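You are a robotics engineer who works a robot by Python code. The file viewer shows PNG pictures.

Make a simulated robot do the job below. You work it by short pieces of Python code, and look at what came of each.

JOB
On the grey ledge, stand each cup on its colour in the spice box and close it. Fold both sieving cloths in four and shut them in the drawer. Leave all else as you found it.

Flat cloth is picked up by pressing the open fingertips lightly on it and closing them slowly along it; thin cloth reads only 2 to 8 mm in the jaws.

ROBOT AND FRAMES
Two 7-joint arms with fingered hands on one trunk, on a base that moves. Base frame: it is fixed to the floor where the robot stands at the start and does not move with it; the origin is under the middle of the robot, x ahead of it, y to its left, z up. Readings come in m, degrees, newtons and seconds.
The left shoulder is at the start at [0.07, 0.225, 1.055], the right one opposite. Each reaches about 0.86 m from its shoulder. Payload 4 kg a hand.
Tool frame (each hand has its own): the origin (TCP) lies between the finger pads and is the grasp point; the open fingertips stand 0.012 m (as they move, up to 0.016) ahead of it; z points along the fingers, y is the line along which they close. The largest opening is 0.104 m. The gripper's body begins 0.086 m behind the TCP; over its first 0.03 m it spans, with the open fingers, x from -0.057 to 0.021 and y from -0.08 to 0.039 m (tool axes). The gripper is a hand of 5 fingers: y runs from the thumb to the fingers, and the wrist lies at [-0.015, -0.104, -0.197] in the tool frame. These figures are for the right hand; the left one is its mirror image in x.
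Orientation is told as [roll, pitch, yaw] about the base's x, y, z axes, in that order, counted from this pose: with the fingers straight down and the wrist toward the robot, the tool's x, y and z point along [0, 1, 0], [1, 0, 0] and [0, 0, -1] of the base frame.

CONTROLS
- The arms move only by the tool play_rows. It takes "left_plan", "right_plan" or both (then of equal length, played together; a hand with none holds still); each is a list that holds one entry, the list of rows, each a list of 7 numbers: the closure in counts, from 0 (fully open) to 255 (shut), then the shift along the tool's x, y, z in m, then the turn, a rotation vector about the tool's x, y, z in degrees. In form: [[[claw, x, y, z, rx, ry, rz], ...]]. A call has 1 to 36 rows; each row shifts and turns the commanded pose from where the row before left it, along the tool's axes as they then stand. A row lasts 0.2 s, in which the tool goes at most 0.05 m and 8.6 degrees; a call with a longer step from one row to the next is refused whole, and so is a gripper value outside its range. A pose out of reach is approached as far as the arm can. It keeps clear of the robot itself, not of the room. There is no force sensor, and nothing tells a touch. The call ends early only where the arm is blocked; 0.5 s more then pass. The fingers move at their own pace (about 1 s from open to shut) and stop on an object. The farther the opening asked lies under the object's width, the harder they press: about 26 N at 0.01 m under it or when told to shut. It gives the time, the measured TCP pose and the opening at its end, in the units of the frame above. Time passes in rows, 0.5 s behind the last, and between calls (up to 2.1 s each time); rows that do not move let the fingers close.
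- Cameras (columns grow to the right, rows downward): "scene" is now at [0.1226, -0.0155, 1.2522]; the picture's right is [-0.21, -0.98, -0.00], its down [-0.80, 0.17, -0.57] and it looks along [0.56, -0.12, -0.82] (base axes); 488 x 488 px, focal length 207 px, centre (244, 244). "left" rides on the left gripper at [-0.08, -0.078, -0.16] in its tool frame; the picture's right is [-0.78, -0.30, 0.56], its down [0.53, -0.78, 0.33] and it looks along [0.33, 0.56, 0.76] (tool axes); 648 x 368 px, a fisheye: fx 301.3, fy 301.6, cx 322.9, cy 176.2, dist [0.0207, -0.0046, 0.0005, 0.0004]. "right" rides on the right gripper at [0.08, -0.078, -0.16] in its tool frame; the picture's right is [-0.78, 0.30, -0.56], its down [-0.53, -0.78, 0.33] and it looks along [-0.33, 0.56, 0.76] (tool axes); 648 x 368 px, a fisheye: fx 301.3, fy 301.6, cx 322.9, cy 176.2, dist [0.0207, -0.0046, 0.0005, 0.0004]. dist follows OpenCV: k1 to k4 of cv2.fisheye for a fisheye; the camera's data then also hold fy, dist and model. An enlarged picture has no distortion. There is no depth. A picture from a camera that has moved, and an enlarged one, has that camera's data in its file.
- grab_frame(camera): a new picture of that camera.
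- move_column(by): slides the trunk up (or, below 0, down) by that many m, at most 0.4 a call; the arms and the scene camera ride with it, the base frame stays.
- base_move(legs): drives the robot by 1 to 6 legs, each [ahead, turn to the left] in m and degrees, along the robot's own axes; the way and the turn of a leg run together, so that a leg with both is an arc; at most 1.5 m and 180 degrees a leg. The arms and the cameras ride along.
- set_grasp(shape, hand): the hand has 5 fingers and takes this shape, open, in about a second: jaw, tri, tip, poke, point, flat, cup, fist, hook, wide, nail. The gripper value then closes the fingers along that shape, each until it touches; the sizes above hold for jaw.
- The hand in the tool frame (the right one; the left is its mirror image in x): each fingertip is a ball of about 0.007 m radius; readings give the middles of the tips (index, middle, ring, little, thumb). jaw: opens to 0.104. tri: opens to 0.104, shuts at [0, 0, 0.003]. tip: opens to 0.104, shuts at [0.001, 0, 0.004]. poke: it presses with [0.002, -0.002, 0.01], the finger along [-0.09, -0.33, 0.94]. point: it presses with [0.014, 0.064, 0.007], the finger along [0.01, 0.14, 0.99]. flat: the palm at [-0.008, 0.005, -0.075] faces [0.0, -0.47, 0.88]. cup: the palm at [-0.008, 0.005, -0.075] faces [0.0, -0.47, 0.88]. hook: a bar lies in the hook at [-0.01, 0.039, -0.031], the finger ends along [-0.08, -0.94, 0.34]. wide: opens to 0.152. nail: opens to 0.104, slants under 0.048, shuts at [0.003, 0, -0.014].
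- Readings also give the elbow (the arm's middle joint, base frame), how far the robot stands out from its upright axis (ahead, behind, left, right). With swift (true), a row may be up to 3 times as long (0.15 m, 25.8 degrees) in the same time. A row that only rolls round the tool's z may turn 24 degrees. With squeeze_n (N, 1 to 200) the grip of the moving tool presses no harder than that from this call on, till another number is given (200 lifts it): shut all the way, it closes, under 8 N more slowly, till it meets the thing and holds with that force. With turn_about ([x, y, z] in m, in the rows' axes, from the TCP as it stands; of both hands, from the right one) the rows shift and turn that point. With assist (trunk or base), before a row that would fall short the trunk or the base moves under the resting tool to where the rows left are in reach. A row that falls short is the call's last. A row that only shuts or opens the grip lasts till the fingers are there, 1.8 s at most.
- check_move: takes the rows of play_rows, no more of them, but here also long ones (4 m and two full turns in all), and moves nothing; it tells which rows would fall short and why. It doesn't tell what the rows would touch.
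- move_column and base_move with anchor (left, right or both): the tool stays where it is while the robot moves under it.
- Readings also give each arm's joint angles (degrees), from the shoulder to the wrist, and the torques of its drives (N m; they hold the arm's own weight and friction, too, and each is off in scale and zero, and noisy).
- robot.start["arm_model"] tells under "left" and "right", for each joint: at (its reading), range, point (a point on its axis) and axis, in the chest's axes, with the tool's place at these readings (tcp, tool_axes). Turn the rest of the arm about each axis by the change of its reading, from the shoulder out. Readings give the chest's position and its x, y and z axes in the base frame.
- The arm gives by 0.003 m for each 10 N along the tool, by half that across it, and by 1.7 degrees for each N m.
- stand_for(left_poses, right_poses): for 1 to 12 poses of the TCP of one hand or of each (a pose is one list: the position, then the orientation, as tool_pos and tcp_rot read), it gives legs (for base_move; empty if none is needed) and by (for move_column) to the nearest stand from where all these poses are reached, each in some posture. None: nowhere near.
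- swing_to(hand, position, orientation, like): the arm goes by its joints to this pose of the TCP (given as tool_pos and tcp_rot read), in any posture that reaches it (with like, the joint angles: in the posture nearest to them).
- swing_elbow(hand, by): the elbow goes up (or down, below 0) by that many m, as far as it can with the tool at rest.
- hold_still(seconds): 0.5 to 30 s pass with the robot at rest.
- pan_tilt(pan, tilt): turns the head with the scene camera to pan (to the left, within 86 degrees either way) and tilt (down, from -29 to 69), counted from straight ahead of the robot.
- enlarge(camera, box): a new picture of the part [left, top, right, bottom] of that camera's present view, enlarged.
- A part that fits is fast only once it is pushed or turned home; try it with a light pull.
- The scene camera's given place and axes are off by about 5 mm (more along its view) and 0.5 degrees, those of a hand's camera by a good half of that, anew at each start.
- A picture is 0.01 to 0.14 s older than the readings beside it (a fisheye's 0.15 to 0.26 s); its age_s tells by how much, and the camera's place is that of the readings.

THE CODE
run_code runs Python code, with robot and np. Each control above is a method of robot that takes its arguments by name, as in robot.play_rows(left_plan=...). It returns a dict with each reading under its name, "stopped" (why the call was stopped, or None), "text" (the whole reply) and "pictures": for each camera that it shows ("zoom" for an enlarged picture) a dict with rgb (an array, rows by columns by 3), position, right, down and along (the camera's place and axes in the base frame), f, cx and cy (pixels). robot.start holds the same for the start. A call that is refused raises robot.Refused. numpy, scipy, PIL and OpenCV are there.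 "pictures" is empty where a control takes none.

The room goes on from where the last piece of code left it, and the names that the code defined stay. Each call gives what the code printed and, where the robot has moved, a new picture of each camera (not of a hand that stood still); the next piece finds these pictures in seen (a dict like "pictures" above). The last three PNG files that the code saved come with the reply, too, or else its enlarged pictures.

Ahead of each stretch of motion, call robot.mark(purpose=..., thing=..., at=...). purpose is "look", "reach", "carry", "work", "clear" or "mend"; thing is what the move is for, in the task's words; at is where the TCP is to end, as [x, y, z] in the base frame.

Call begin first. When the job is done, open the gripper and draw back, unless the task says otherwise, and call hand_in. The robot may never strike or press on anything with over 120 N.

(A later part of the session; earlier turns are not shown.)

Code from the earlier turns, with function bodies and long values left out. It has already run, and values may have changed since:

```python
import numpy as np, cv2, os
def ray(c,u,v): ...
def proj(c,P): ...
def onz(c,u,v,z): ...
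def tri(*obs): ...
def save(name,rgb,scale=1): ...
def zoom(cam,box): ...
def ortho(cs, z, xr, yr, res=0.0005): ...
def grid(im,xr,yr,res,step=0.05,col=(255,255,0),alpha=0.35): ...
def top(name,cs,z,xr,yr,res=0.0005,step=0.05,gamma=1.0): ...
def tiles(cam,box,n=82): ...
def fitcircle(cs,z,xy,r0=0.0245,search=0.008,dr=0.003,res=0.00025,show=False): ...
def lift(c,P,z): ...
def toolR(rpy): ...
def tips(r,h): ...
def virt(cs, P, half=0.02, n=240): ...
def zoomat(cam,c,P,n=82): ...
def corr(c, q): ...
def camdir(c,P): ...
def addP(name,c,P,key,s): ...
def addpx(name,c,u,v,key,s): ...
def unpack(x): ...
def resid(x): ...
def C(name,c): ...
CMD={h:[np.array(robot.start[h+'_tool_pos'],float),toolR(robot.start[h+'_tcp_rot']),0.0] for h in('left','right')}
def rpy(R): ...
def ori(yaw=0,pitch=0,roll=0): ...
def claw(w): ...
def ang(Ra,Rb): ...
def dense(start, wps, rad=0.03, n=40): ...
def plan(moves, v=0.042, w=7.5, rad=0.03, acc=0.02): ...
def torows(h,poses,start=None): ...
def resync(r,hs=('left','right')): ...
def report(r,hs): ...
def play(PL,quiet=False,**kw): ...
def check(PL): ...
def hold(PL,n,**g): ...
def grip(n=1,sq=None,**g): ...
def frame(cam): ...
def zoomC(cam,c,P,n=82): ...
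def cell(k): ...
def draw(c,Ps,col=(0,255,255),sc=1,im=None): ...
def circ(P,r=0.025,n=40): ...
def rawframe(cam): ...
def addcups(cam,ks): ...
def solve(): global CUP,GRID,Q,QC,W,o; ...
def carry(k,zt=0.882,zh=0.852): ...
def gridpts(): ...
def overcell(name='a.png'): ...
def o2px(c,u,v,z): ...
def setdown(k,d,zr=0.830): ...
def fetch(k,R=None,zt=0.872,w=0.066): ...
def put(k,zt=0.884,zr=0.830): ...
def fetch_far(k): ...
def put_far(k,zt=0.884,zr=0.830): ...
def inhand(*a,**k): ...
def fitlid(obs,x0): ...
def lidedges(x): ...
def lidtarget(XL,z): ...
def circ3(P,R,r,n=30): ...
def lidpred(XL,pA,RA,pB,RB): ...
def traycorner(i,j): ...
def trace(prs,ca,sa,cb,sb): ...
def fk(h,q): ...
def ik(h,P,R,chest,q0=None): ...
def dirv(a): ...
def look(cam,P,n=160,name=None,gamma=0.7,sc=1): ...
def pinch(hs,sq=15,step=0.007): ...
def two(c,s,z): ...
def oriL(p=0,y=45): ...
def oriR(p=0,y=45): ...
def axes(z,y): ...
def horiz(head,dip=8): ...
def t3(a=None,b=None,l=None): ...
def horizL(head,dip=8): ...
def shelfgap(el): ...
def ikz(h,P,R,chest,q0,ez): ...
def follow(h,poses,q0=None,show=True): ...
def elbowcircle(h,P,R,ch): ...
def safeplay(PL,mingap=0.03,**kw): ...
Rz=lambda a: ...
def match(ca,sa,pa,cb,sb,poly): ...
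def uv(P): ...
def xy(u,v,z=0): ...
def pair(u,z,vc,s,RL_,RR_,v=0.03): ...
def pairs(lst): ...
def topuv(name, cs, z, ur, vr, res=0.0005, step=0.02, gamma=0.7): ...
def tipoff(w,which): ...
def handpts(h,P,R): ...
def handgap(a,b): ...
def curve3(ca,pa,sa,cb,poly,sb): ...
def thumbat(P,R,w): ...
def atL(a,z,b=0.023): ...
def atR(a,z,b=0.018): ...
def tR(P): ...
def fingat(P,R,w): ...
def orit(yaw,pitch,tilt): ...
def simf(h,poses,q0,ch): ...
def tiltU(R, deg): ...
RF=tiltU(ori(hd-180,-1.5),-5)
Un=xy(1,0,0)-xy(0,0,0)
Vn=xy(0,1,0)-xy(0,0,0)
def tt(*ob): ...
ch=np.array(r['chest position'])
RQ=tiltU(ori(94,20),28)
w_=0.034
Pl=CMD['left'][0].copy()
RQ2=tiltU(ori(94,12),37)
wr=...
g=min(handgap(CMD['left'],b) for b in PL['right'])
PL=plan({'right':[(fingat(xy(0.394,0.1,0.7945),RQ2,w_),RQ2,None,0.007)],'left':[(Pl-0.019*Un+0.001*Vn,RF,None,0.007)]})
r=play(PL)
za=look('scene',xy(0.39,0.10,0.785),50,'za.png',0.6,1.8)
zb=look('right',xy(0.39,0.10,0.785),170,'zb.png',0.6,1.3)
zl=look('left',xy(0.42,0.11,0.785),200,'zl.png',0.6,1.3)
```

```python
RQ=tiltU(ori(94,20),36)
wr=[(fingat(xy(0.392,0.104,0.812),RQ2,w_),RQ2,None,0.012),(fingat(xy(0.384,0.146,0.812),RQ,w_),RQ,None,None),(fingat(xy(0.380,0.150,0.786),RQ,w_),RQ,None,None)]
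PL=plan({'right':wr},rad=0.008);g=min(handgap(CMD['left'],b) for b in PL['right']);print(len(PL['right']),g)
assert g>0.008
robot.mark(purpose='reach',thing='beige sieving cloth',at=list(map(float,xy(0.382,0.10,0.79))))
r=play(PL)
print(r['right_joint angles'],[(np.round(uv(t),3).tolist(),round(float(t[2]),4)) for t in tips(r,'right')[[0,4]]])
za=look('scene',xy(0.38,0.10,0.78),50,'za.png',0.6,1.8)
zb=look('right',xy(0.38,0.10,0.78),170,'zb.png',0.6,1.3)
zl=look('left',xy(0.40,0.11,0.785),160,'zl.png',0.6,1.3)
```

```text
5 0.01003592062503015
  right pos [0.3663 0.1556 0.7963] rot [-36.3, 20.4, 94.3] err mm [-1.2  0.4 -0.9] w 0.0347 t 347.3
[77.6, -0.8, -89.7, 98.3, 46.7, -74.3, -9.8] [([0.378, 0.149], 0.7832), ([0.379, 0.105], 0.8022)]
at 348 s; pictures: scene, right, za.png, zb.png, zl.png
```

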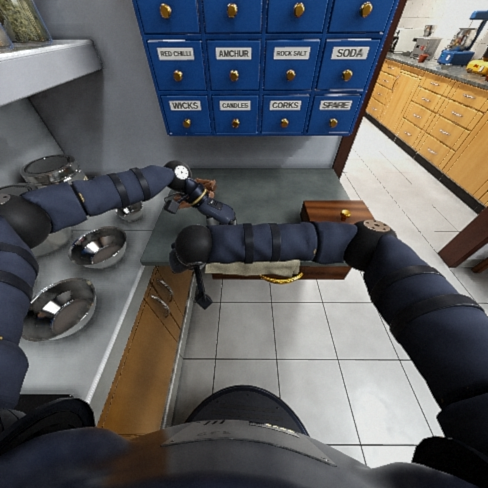

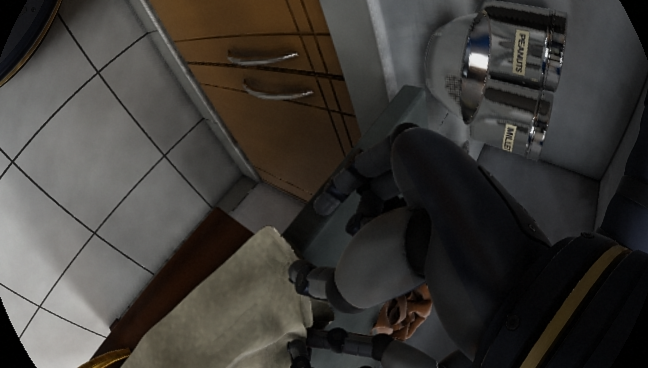

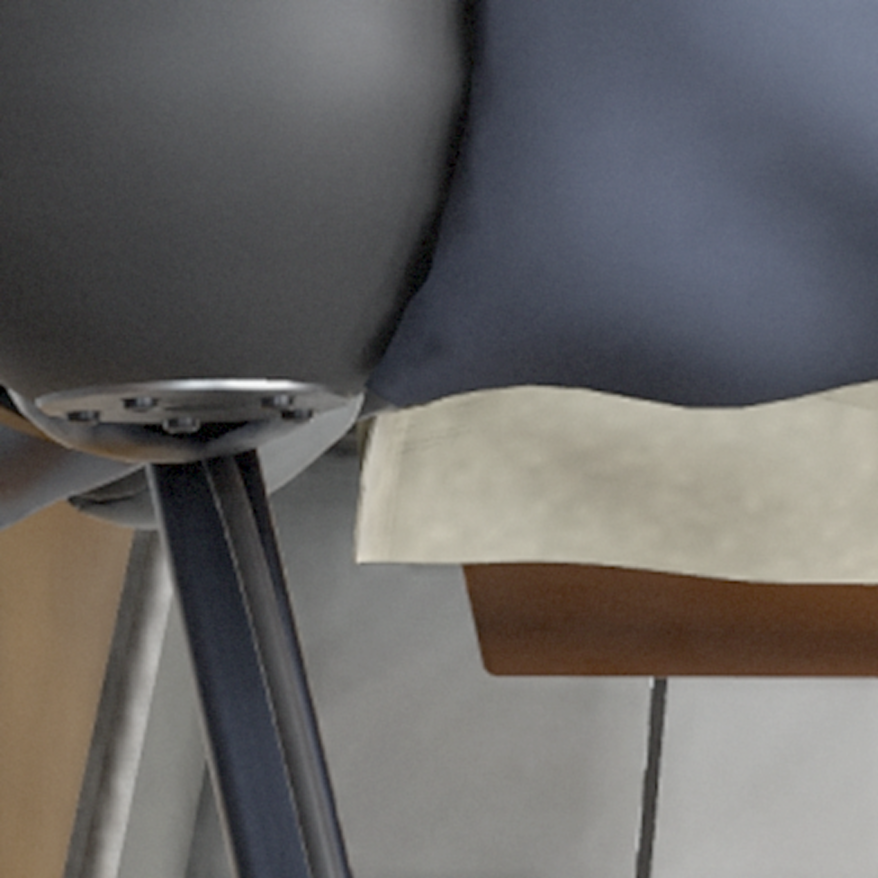

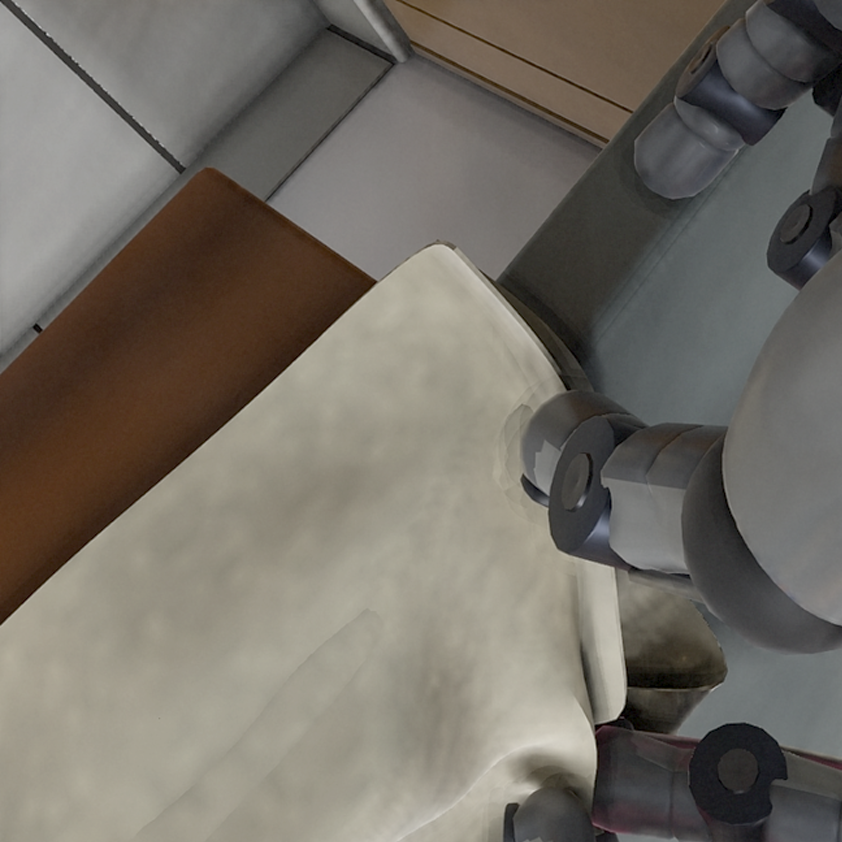

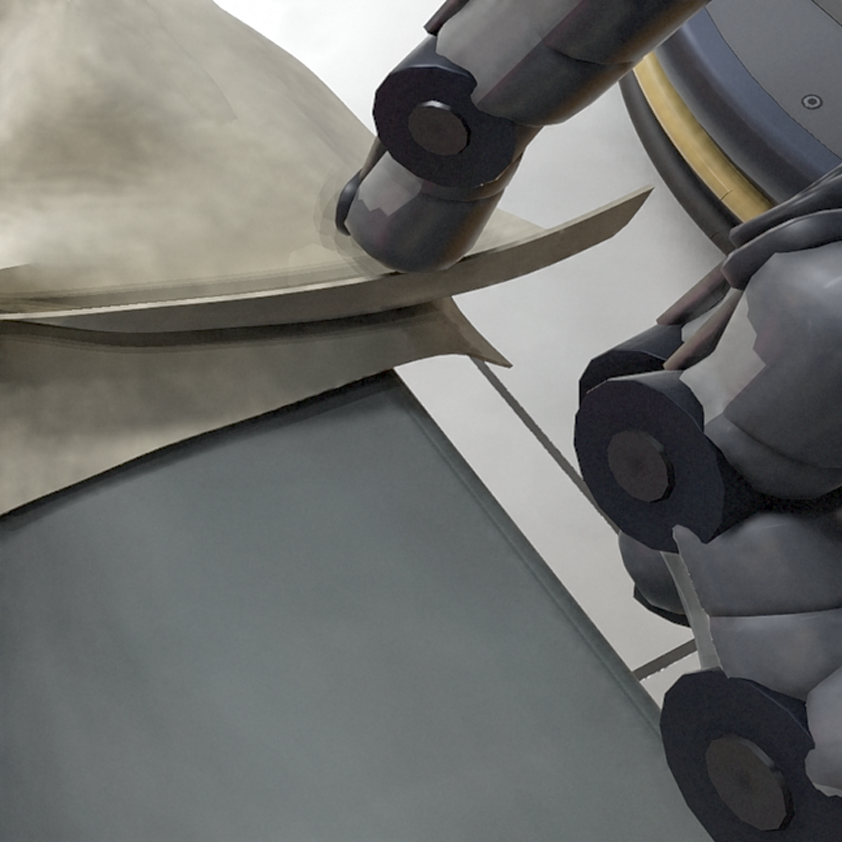

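```python
print('top');tt((za,(357,560),1.8),(zl,(652,187),1.3));tt((za,(357,560),1.8),(zl,(652,187),1.3),(zb,(452,249),1.3))
print('bottom');tt((zb,(440,240),1.3),(zl,(511,366),1.3))
h=curve3(zl,[(470,354),(440,354),(395,369)],1.3,zb,[(440,240),(470,255),(497,279),(535,310),(565,342),(585,375),(595,392)],1.3)
print('front hem');h=curve3(za,[(420,563),(480,562),(560,562),(660,572)],1.8,zb,[(440,242),(410,255),(375,283),(300,357),(200,450),(100,537),(0,625)],1.3)
```

```text
top
[0.3506 0.1122] 0.7855 [0.0014, 0.0014]
[0.3506 0.1121] 0.7854 [0.0013, 0.0016, 0.0003]
bottom
[0.3765 0.1179] 0.7599 [0.0007, 0.0007]
(470, 354) [0.381  0.1174] 0.7749 0.0
(440, 354) [0.3847 0.1168] 0.7818 0.0
(395, 369) [0.391  0.1161] 0.7847 0.0
front hem
(420, 563) [0.3624 0.1045] 0.7684 0.0
(480, 562) [0.3651 0.0955] 0.765 0.0001
(560, 562) [0.3682 0.083 ] 0.7604 0.0001
(660, 572) [0.3682 0.0666] 0.7578 0.0
at 348 s; pictures: none, as the robot has not moved
```

```python
RQ3=tiltU(ori(94,30),36);RQ4=tiltU(ori(94,26),36)
wr=[(fingat(xy(0.383,0.152,0.772),RQ3,0.075),RQ3,claw(0.075),0.008),(fingat(xy(0.386,0.138,0.757),RQ3,0.075),RQ3,claw(0.075),0.012),(fingat(xy(0.386,0.103,0.757),RQ3,0.075),RQ3,claw(0.075),0.009),
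    (fingat(xy(0.382,0.101,0.772),RQ3,0.05),RQ3,claw(0.05),0.006),(fingat(xy(0.380,0.100,0.783),RQ4,0.024),RQ4,claw(0.024),0.005)]
PL=plan({'right':wr},rad=0.005);g=min(handgap(CMD['left'],b) for b in PL['right']);print(len(PL['right']),g)
print([round(float((P+R@tipoff(0.104*(1-c/255),'thumb'))[2]),3) for P,R,c in PL['right']])
assert g>0.008
r=safeplay(PL)
print(r['right_joint angles'],[(np.round(uv(t),3).tolist(),round(float(t[2]),4)) for t in tips(r,'right')[[0,4]]])
za=look('scene',xy(0.38,0.10,0.78),50,'za.png',0.6,1.4)
zb=look('right',xy(0.38,0.09,0.785),150,'zb.png',0.6,1.3)
zl=look('left',xy(0.39,0.10,0.785),160,'zl.png',0.6,1.3)
```

```text
19 0.02267857445757561
[0.805, 0.807, 0.809, 0.81, 0.813, 0.815, 0.816, 0.81, 0.803, 0.802, 0.802, 0.802, 0.803, 0.804, 0.804, 0.803, 0.802, 0.801, 0.801]
  right pos [0.3701 0.1111 0.7931] rot [-36.1, 26.3, 94.1] err mm [-0.5 -0.  -1.1] w 0.0277 t 351.9
[79.9, 3.4, -91.4, 102.2, 49.6, -77.8, -11.5] [([0.379, 0.099], 0.7819), ([0.379, 0.064], 0.7995)]
at 353 s; pictures: scene, right, za.png, zb.png, zl.png
```

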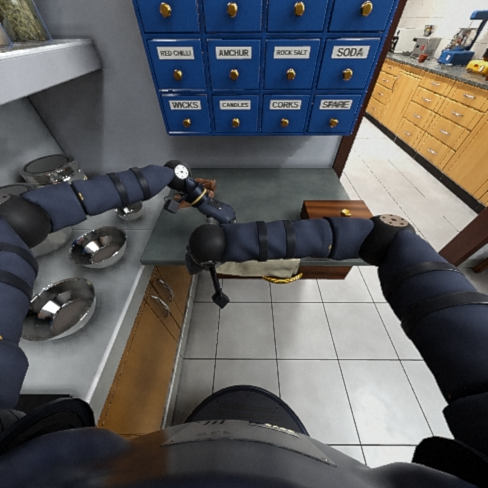

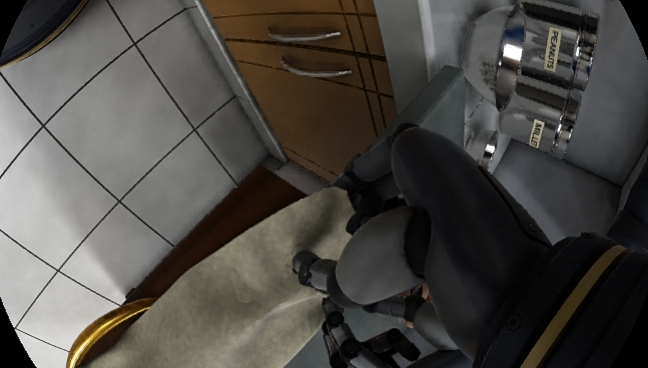

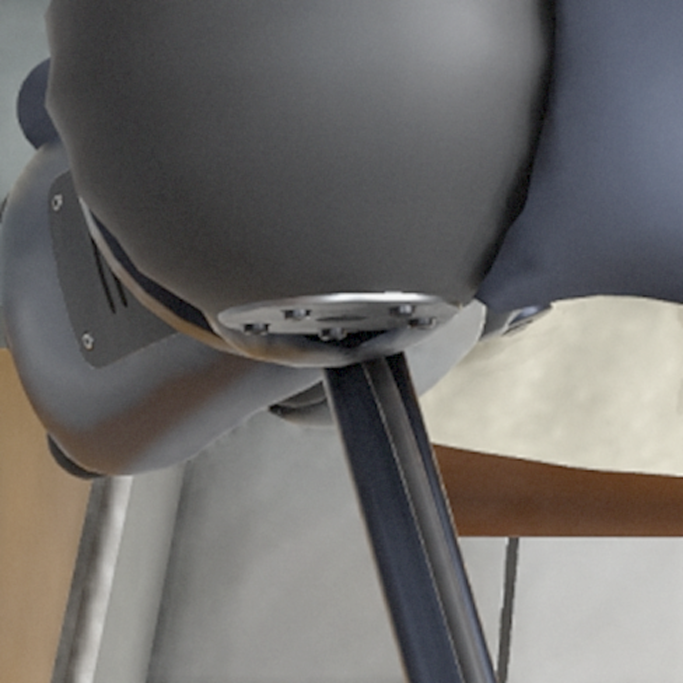

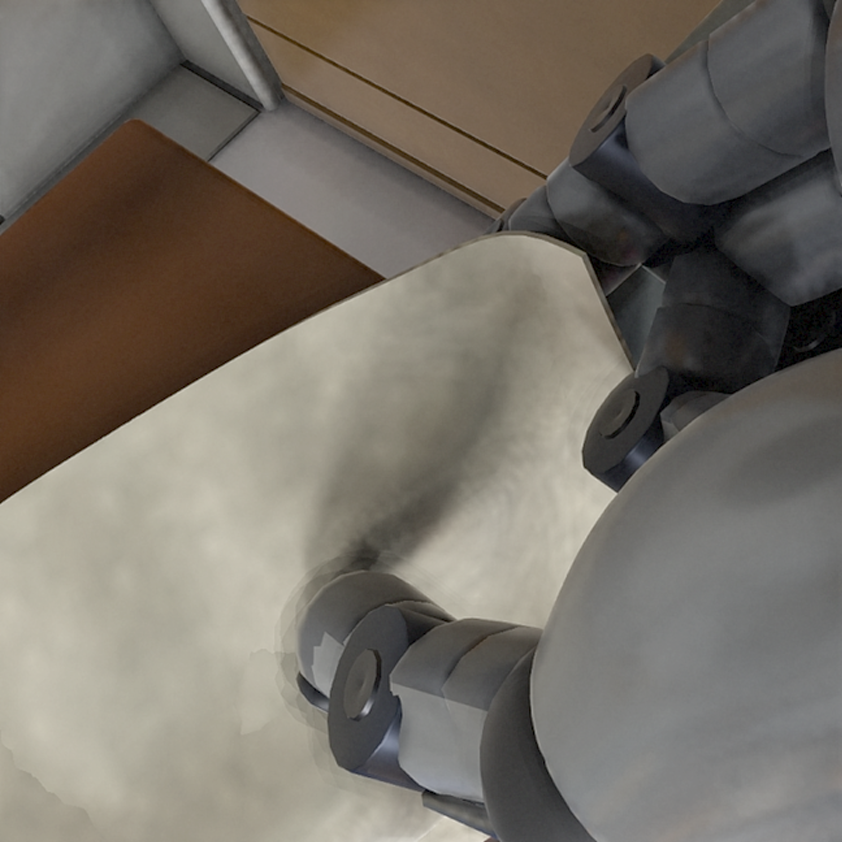

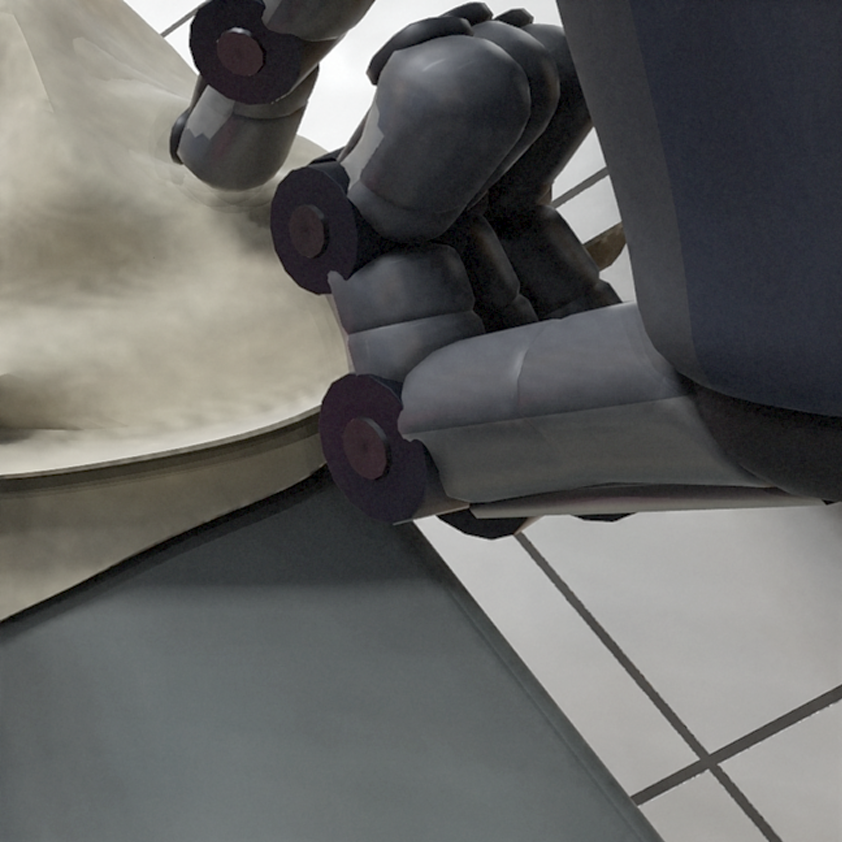

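```python
n=5;PL={'right':[(fingat(xy(0.380,0.100-0.003*k/n,0.783+0.011*k/n),RQ4,0.024*(1-k/n)),RQ4,claw(0.024*(1-k/n))) for k in range(1,n+1)]}
PL['right']+=[PL['right'][-1]]*2
r=play(PL,squeeze_n=5)
print(r['right_fingertips'],[(np.round(uv(t),3).tolist(),round(float(t[2]),4)) for t in tips(r,'right')[[0,4]]])
zb=look('right',CMD['right'][0],150,'zb.png',0.6,1.3)
zl=look('left',xy(0.42,0.0,0.785),340,'zl.png',0.6,1.3)
za=look('scene',xy(0.42,-0.03,0.79),150,'za.png',0.7,2)
```

```text
right pos [0.3691 0.1194 0.7987] rot [-36.1, 26.3, 94.1] err mm [-1.   0.5 -1.3] w 0.0 t 354.4
[[0.001, 0.0083, 0.0051], [-0.0085, -0.0044, -0.0467], [-0.0249, -0.0067, -0.0556], [-0.0358, -0.0081, -0.0614], [0.0, -0.0069, 0.0049]] [([0.379, 0.098], 0.7908), ([0.38, 0.085], 0.7982)]
at 355 s; pictures: scene, right, zb.png, zl.png, za.png
```

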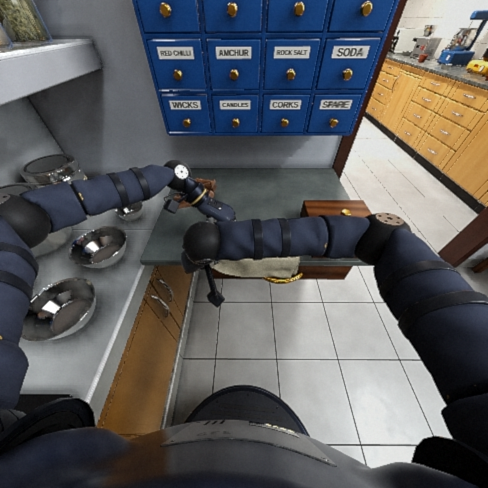

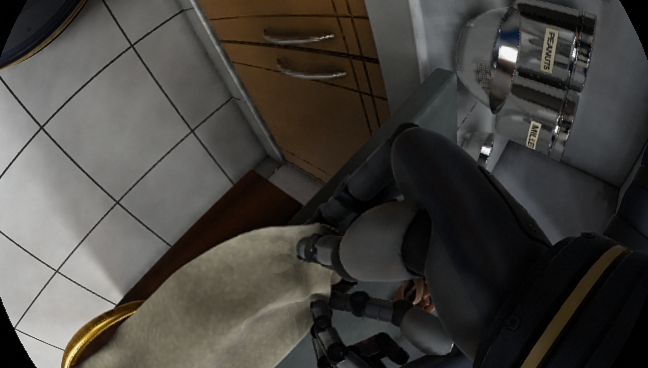

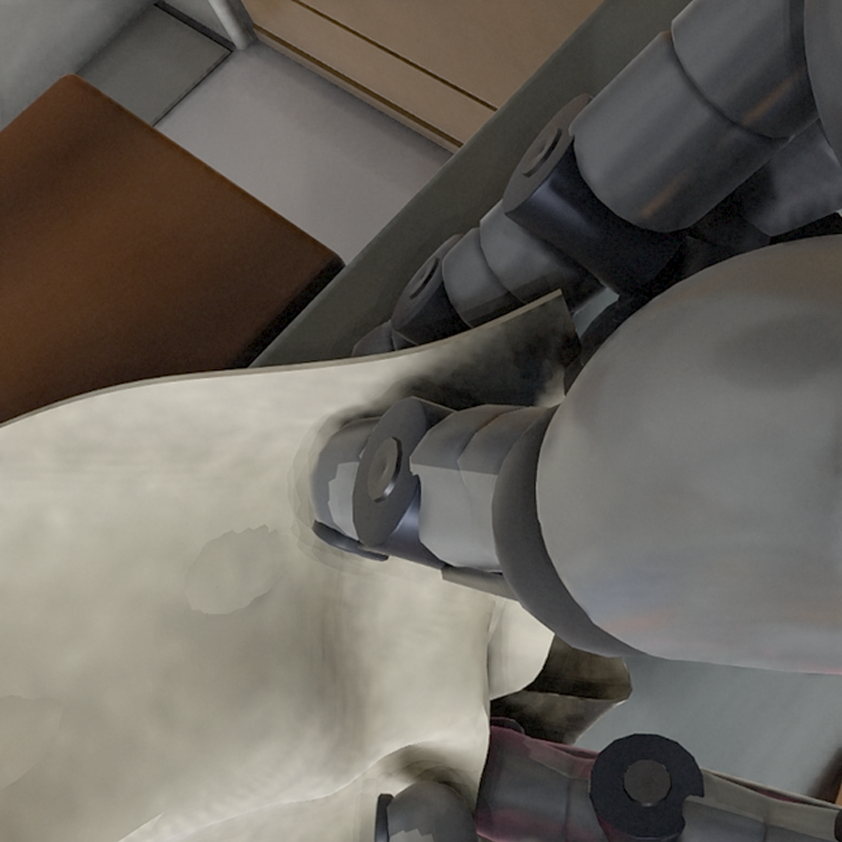

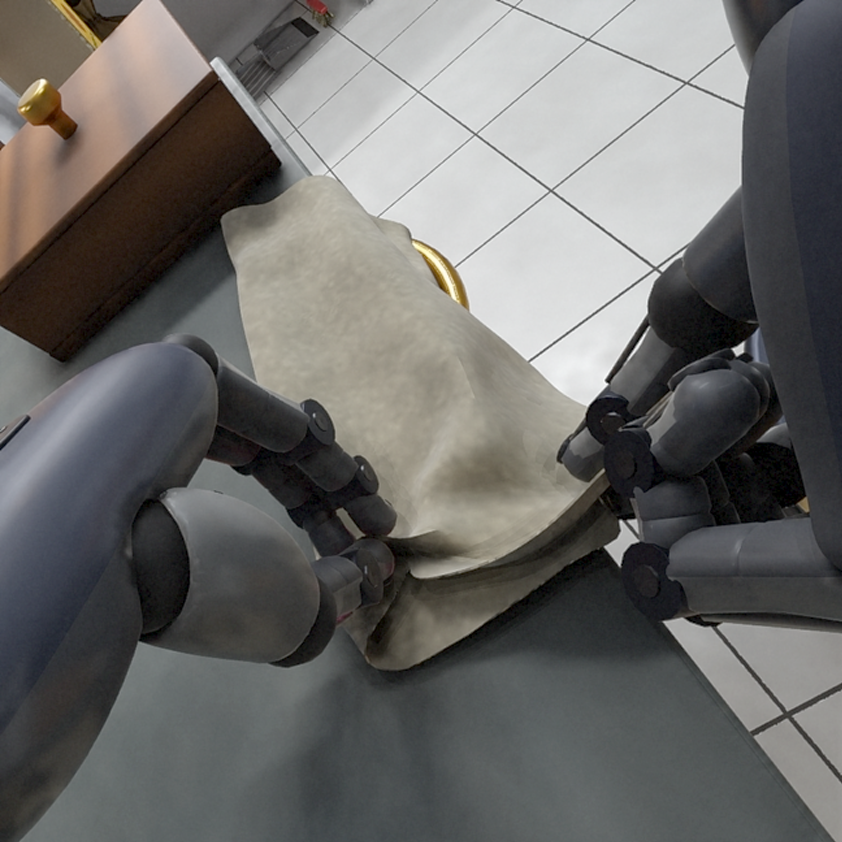

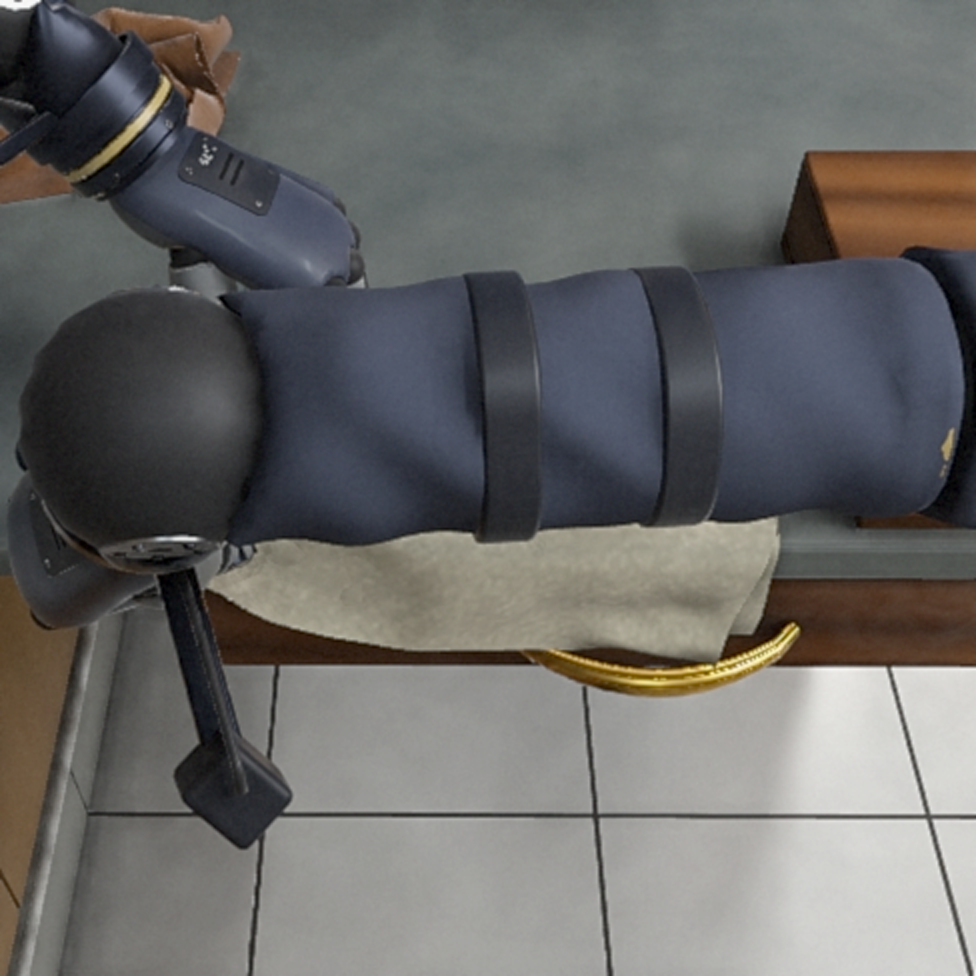

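```python
def rotP(P,c,deg): return c+Rz(deg)@(P-c)
print(np.round(Rz(90),2))
piv=xy(0.41,-0.08,0.8);Pr=CMD['right'][0].copy();Pl=CMD['left'][0].copy()
def wpt(f):
    a=-14*f;t=0.022*min(1,1.6*f)*dirv(94.1+a/2)
    pr=rotP(Pr,piv,a)+t;pr[2]=0.800+0.006*min(1,2*f);pl=rotP(Pl,piv,a)+t;pl[2]=0.806
    return (pr,tiltU(ori(94+a,26-12*f),36),255,0.011),(pl,tiltU(ori(-92.4+a*0.7,-1.5),-5),255,0.011)
W=[wpt(f) for f in (0.25,0.6,1)]
PL=plan({'right':[w[0] for w in W],'left':[w[1] for w in W]},rad=0.01,w=14);g=min(handgap(a,b) for a,b in zip(PL['left'],PL['right']));print(len(PL['left']),g,uv(W[-1][0][0]),uv(W[-1][1][0]))
```

```text
[[ 0. -1.  0.]
 [ 1.  0.  0.]
 [ 0.  0.  1.]]
6 0.027613488405744395 [0.4229 0.1167] [0.4916 0.0742]
at 355 s; pictures: none, as the robot has not moved
```

```python
PL=plan({'right':[w[0] for w in W],'left':[w[1] for w in W]},rad=0.01,w=5,v=0.012);print(len(PL['left']))
robot.mark(purpose='work',thing='beige sieving cloth',at=list(map(float,W[-1][0][0])))
r=safeplay(PL)
for h in ('left','right'): print(h,r[h+'_fingertips'])
zb=look('right',xy(0.42,0.02,0.79),360,'zb.png',0.6,1.3)
zl=look('left',xy(0.43,-0.02,0.785),320,'zl.png',0.6,1.5)
za=look('scene',xy(0.42,-0.03,0.79),150,'za.png',0.7,2)
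```

```text
6
elbow gap predicted 0.102, worst posture 0.112, end elbow [0.27 0.36 1.03] [ 86.  28. -93.  61. 128. -76. -74.]
  right pos [0.4131 0.1467 0.8052] rot [-36.3, 14.3, 80.1] err mm [-0.4  0.1 -0.8] w 0.0 t 356.7
  left pos [0.4848 0.1086 0.8054] rot [-4.8, -1.6, -102.3] err mm [-0.3 -0.5 -0.6] w 0.0066 t 356.7
  left elbow [0.271, 0.363, 1.033] gap 0.135
left [[-0.0075, 0.0088, 0.0034], [0.0091, 0.0083, 0.0026], [0.0245, -0.0037, -0.066], [0.0368, -0.0065, -0.0707], [-0.0005, -0.0048, 0.0011]]
right [[0.0017, 0.0051, 0.0036], [-0.0082, -0.0023, -0.0567], [-0.0248, -0.0042, -0.0637], [-0.0367, -0.0062, -0.0688], [0.0003, -0.0094, 0.0048]]
at 357 s; pictures: scene, right, left, zb.png, zl.png, za.png
```

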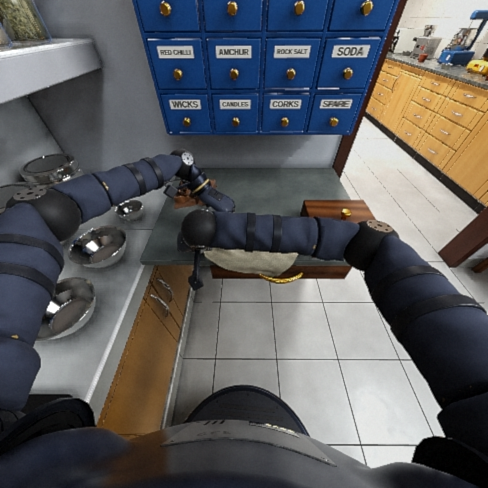

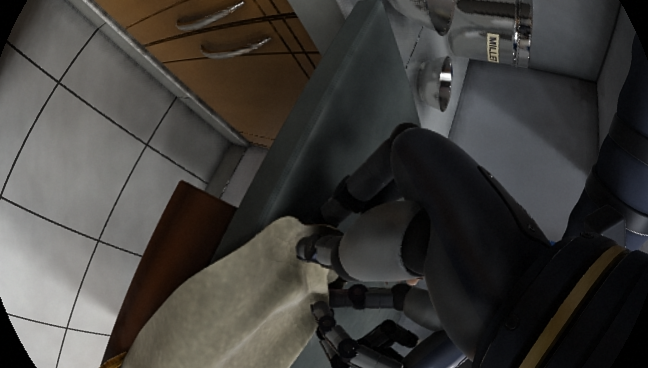

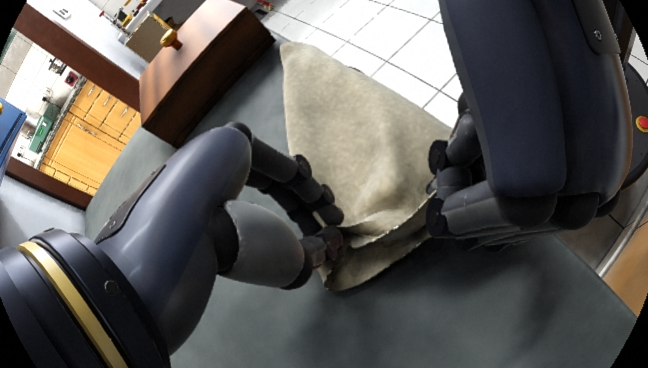

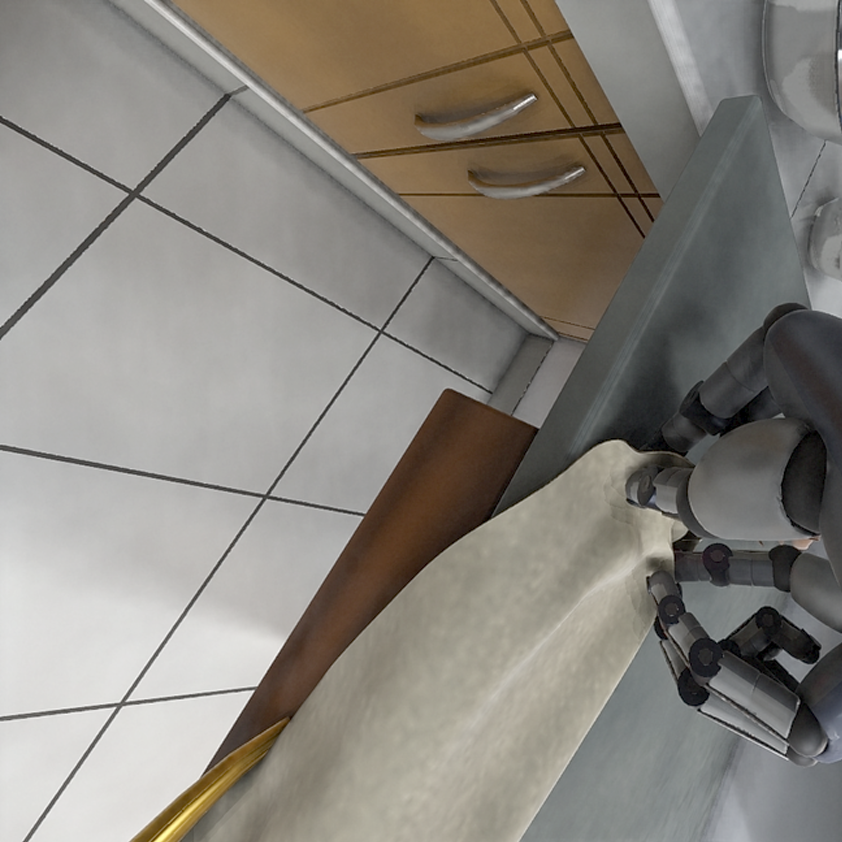

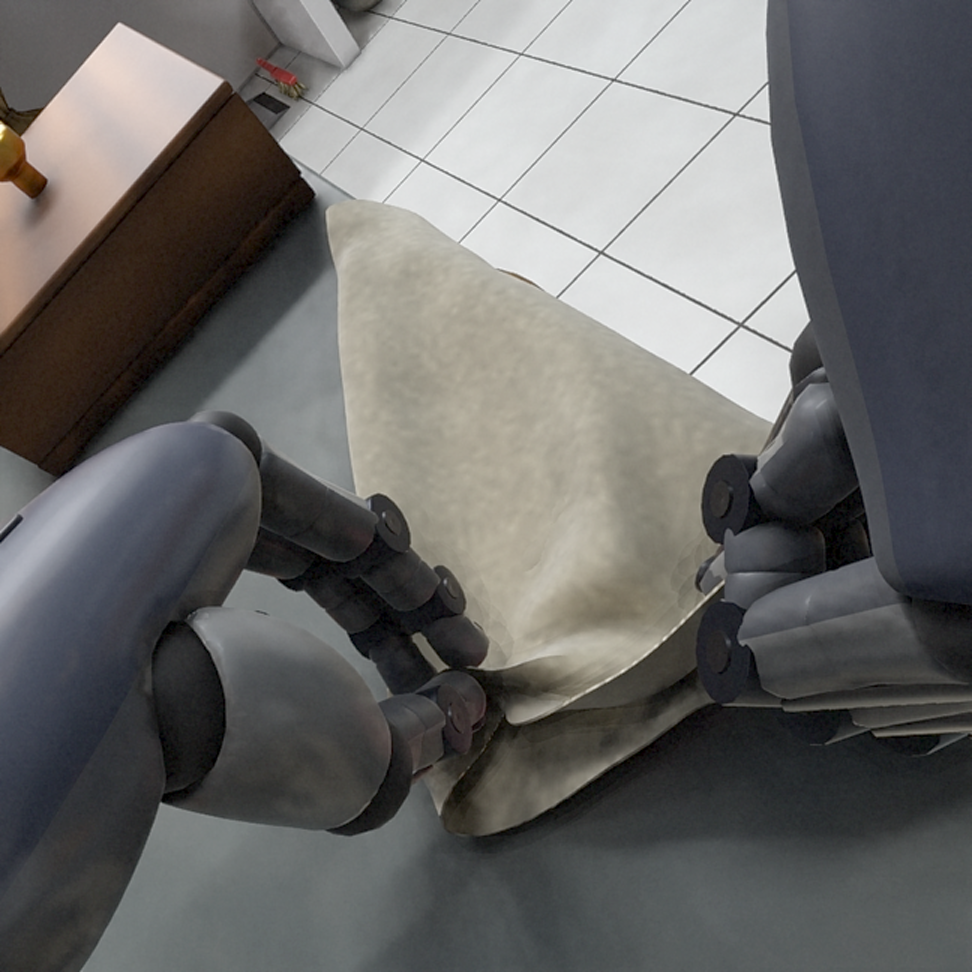

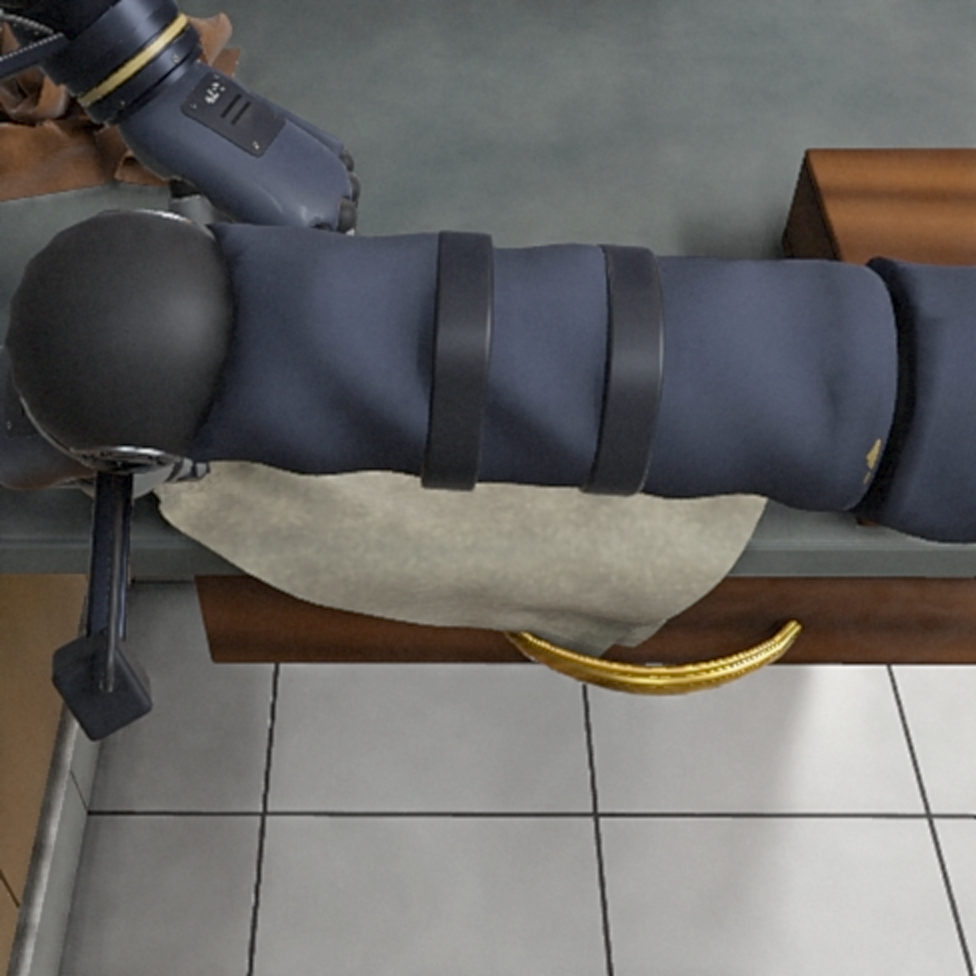

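```python
def duo(u,v,z,pr,pl,spd=None,sp=0.093,dz=0.018,dv=0.0,tr=33):
    return (xy(u,v,z),tiltU(ori(92,pr),tr),255,spd),(xy(u+sp,v+dv,z-dz),tiltU(ori(-88,pl),-3),255,spd)
W=[duo(0.41,0.085,0.875,5,-10,None,0.085,0.008,-0.03),duo(0.392,0.0,0.97,-12,-25,None,0.09,0.015,-0.01),duo(0.392,-0.09,1.045,-25,-38,0.02),duo(0.418,-0.15,1.062,-28,-40,0.012)]
PL=plan({'right':[w[0] for w in W],'left':[w[1] for w in W]},rad=0.03,v=0.032);g=min(handgap(a,b) for a,b in zip(PL['left'],PL['right']));print(len(PL['left']),g)
o=simf('right',PL['right'],r['right_joint angles'],ch);print(np.round(o[-1][0]),np.round(o[-1][1],2),np.round([q[5] for q,e in o]))
o=simf('left',PL['left'],r['left_joint angles'],ch);print(np.round(o[-1][0]),np.round(o[-1][1],2),np.round([q[5] for q,e in o]),min(shelfgap(e) for q,e in o))
```

```text
19 0.028665868475113758
[ 70.  55. -42. 112. 106. -52. -44.] [ 0.16 -0.49  1.  ] [-73. -70. -66. -65. -63. -61. -58. -57. -55. -54. -53. -51. -50. -50. -51. -51. -51. -52. -52.]
[ 91.  13. -76.  54. 147. -55. -62.] [0.3  0.28 1.06] [-73. -68. -63. -63. -61. -60. -59. -58. -57. -56. -55. -54. -53. -53. -53. -54. -54. -55. -55.] 0.094419934560566
at 357 s; pictures: none, as the robot has not moved
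```

```python
def duo(u,v,z,pr,pl,spd=None,sp=0.093,dz=0.018,dv=0.0,tr=33,hl=-78,hr=90):
    return (xy(u,v,z),tiltU(ori(hr,pr),tr),255,spd),(xy(u+sp,v+dv,z-dz),tiltU(ori(hl,pl),-2),255,spd)
W=[duo(0.41,0.085,0.875,5,-10,None,0.085,0.008,-0.03,hl=-92,hr=84),duo(0.392,0.0,0.97,-12,-25,None,0.09,0.015,-0.01,hl=-82),duo(0.392,-0.085,1.045,-25,-35,0.02),duo(0.418,-0.14,1.062,-28,-36,0.012)]
PL=plan({'right':[w[0] for w in W],'left':[w[1] for w in W]},rad=0.03,v=0.032);g=min(handgap(a,b) for a,b in zip(PL['left'],PL['right']));print(len(PL['left']),g)
assert g>0.012
robot.mark(purpose='mend',thing='beige sieving cloth',at=list(map(float,W[-1][0][0])))
r=safeplay(PL)
for h in ('left','right'): print(h,r[h+'_joint angles'],r[h+'_fingertips'])
za=look('scene',xy(0.45,-0.12,0.92),200,'za.png',0.7,2)
```

```text
19 0.028905694382496495
elbow gap predicted 0.084, worst posture 0.077, end elbow [0.29 0.32 1.08] [ 95.  19. -82.  69. 138. -41. -47.]
  right pos [ 0.4275 -0.1099  1.0615] rot [-33.3, -28.0, 90.4] err mm [ 0.6 -0.1 -0.5] w 0.0 t 361.1
  left pos [ 0.5195 -0.1032  1.0438] rot [-2.0, -36.0, -78.0] err mm [-0.2 -0.1 -0.2] w 0.0066 t 361.1
  left elbow [0.287, 0.316, 1.08] gap 0.159
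left [94.5, 19.5, -80.9, 68.8, 136.8, -41.0, -46.5] [[-0.0075, 0.0088, 0.0034], [0.0091, 0.0083, 0.0026], [0.0245, -0.0037, -0.066], [0.0368, -0.0065, -0.0707], [-0.0023, -0.0051, 0.0003]]
right [71.7, 55.1, -44.6, 113.6, 102.1, -50.1, -39.5] [[0.0029, 0.0044, 0.0056], [-0.0082, -0.0023, -0.0567], [-0.0248, -0.0042, -0.0637], [-0.0367, -0.0062, -0.0688], [-0.0016, -0.0079, 0.0051]]
at 361 s; pictures: scene, right, left, za.png
```

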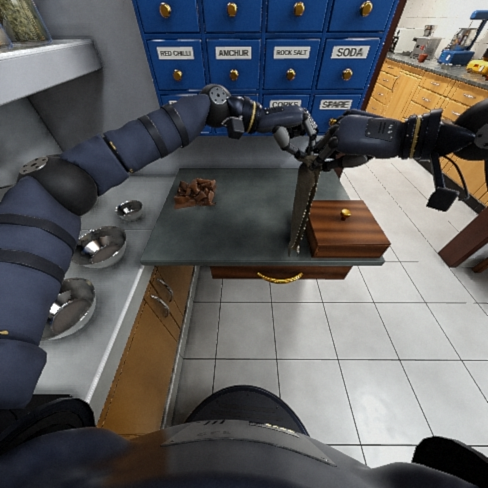

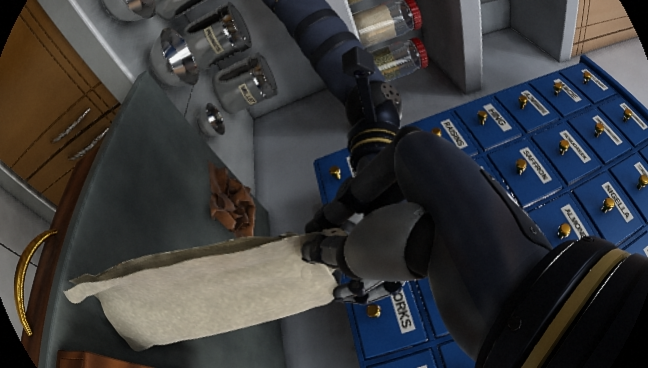

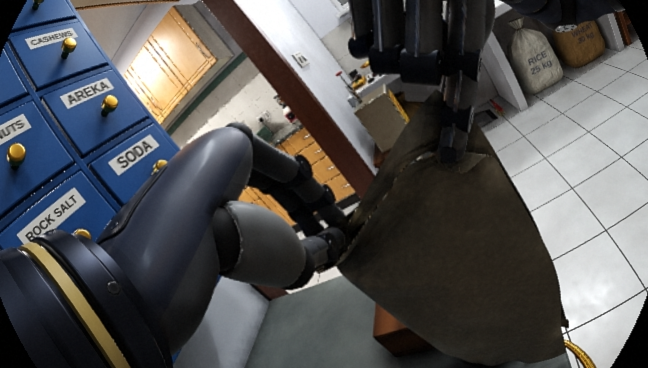

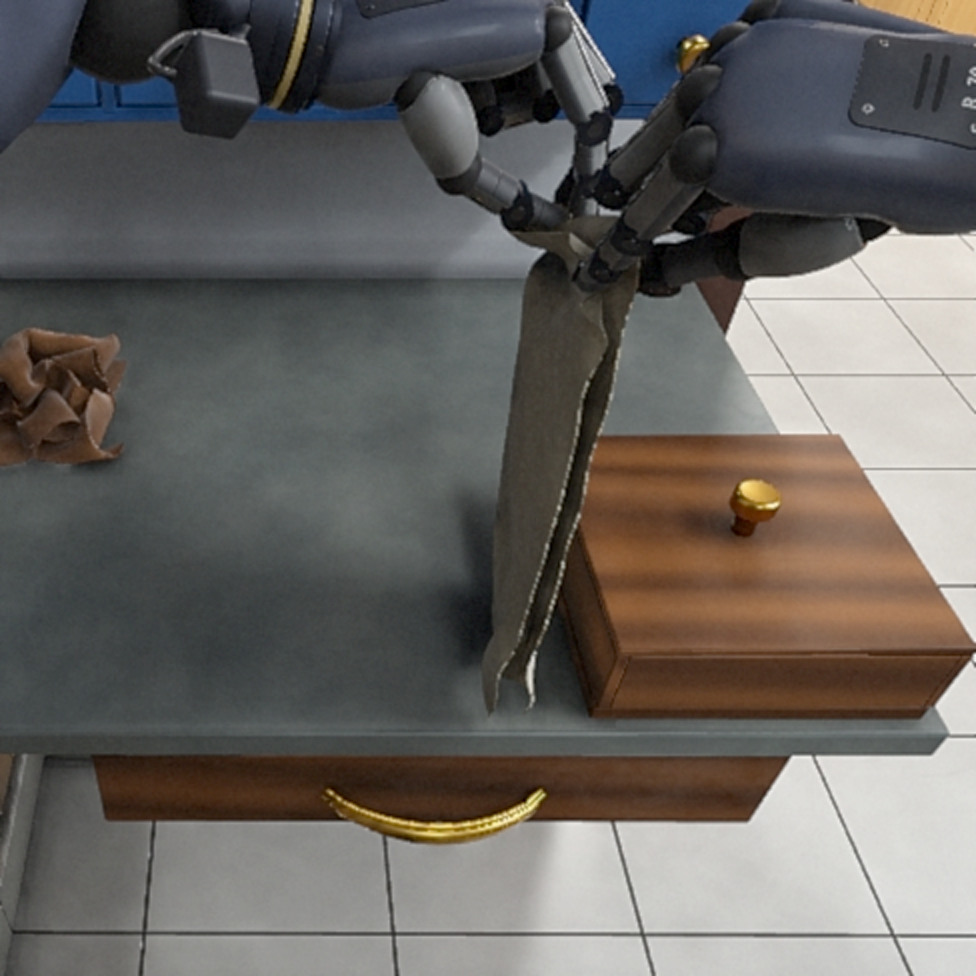

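```python
za=look('scene',xy(0.44,-0.14,0.83),70,'za.png',0.6,1.8)
zb=look('right',xy(0.45,-0.14,0.82),150,'zb.png',0.6,1.4)
```

```text
at 363 s; pictures: za.png, zb.png
```

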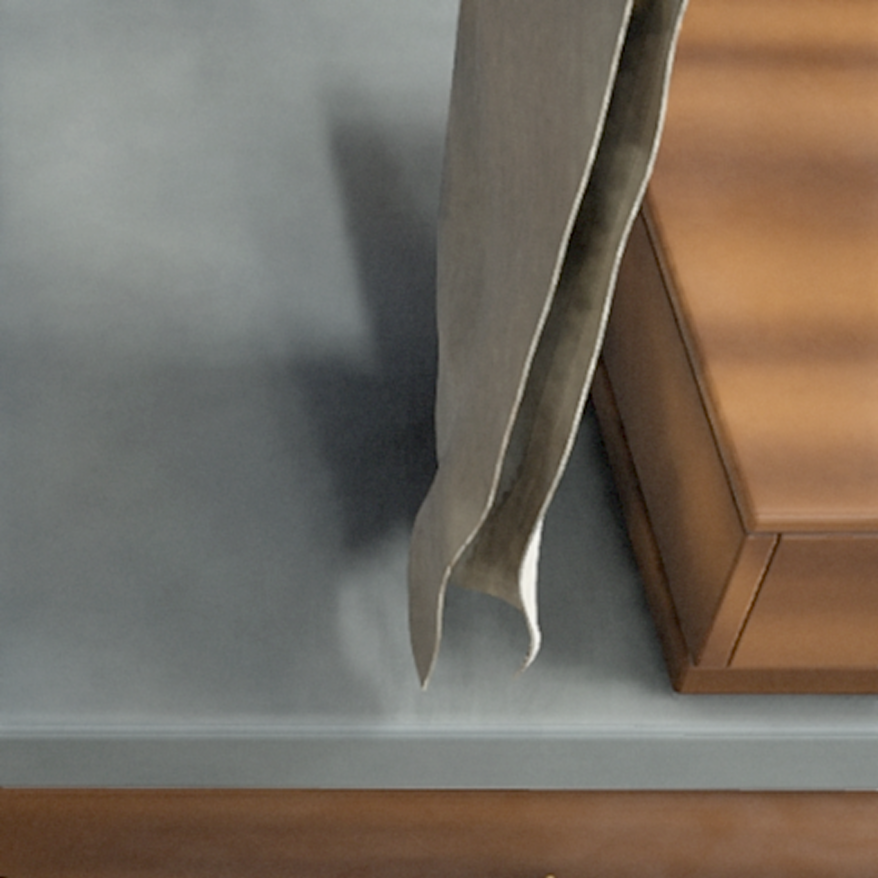

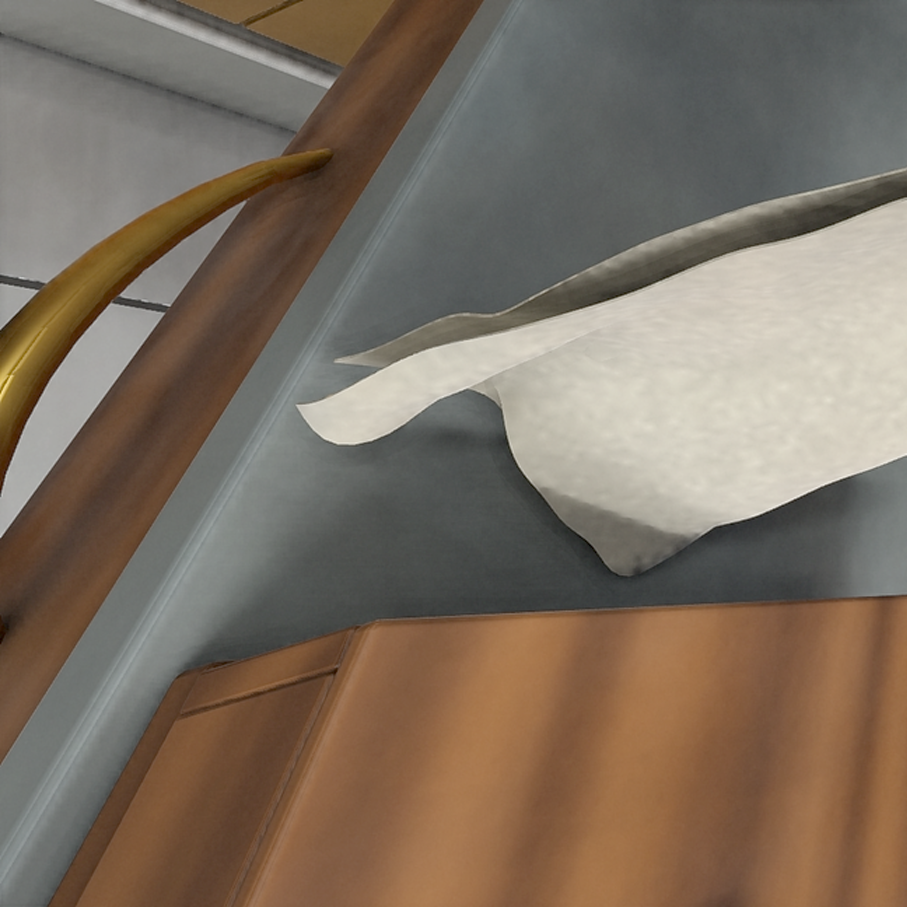

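```python
A=tt((za,(424,690),1.8),(zb,(334,361),1.4));B=tt((za,(519,673),1.8),(zb,(296,404),1.4))
for z in (0.795,0.805,0.815): print(z,uv(onz(zb,627/1.4,576/1.4,z)))
```

```text
[ 0.3927 -0.1321] 0.8007 [0.0001, 0.0001]
[ 0.3825 -0.1484] 0.819 [0.0006, 0.0006]
0.795 [ 0.5006 -0.178 ]
0.805 [ 0.4927 -0.1799]
0.815 [ 0.4848 -0.1818]
at 363 s; pictures: none, as the robot has not moved
```

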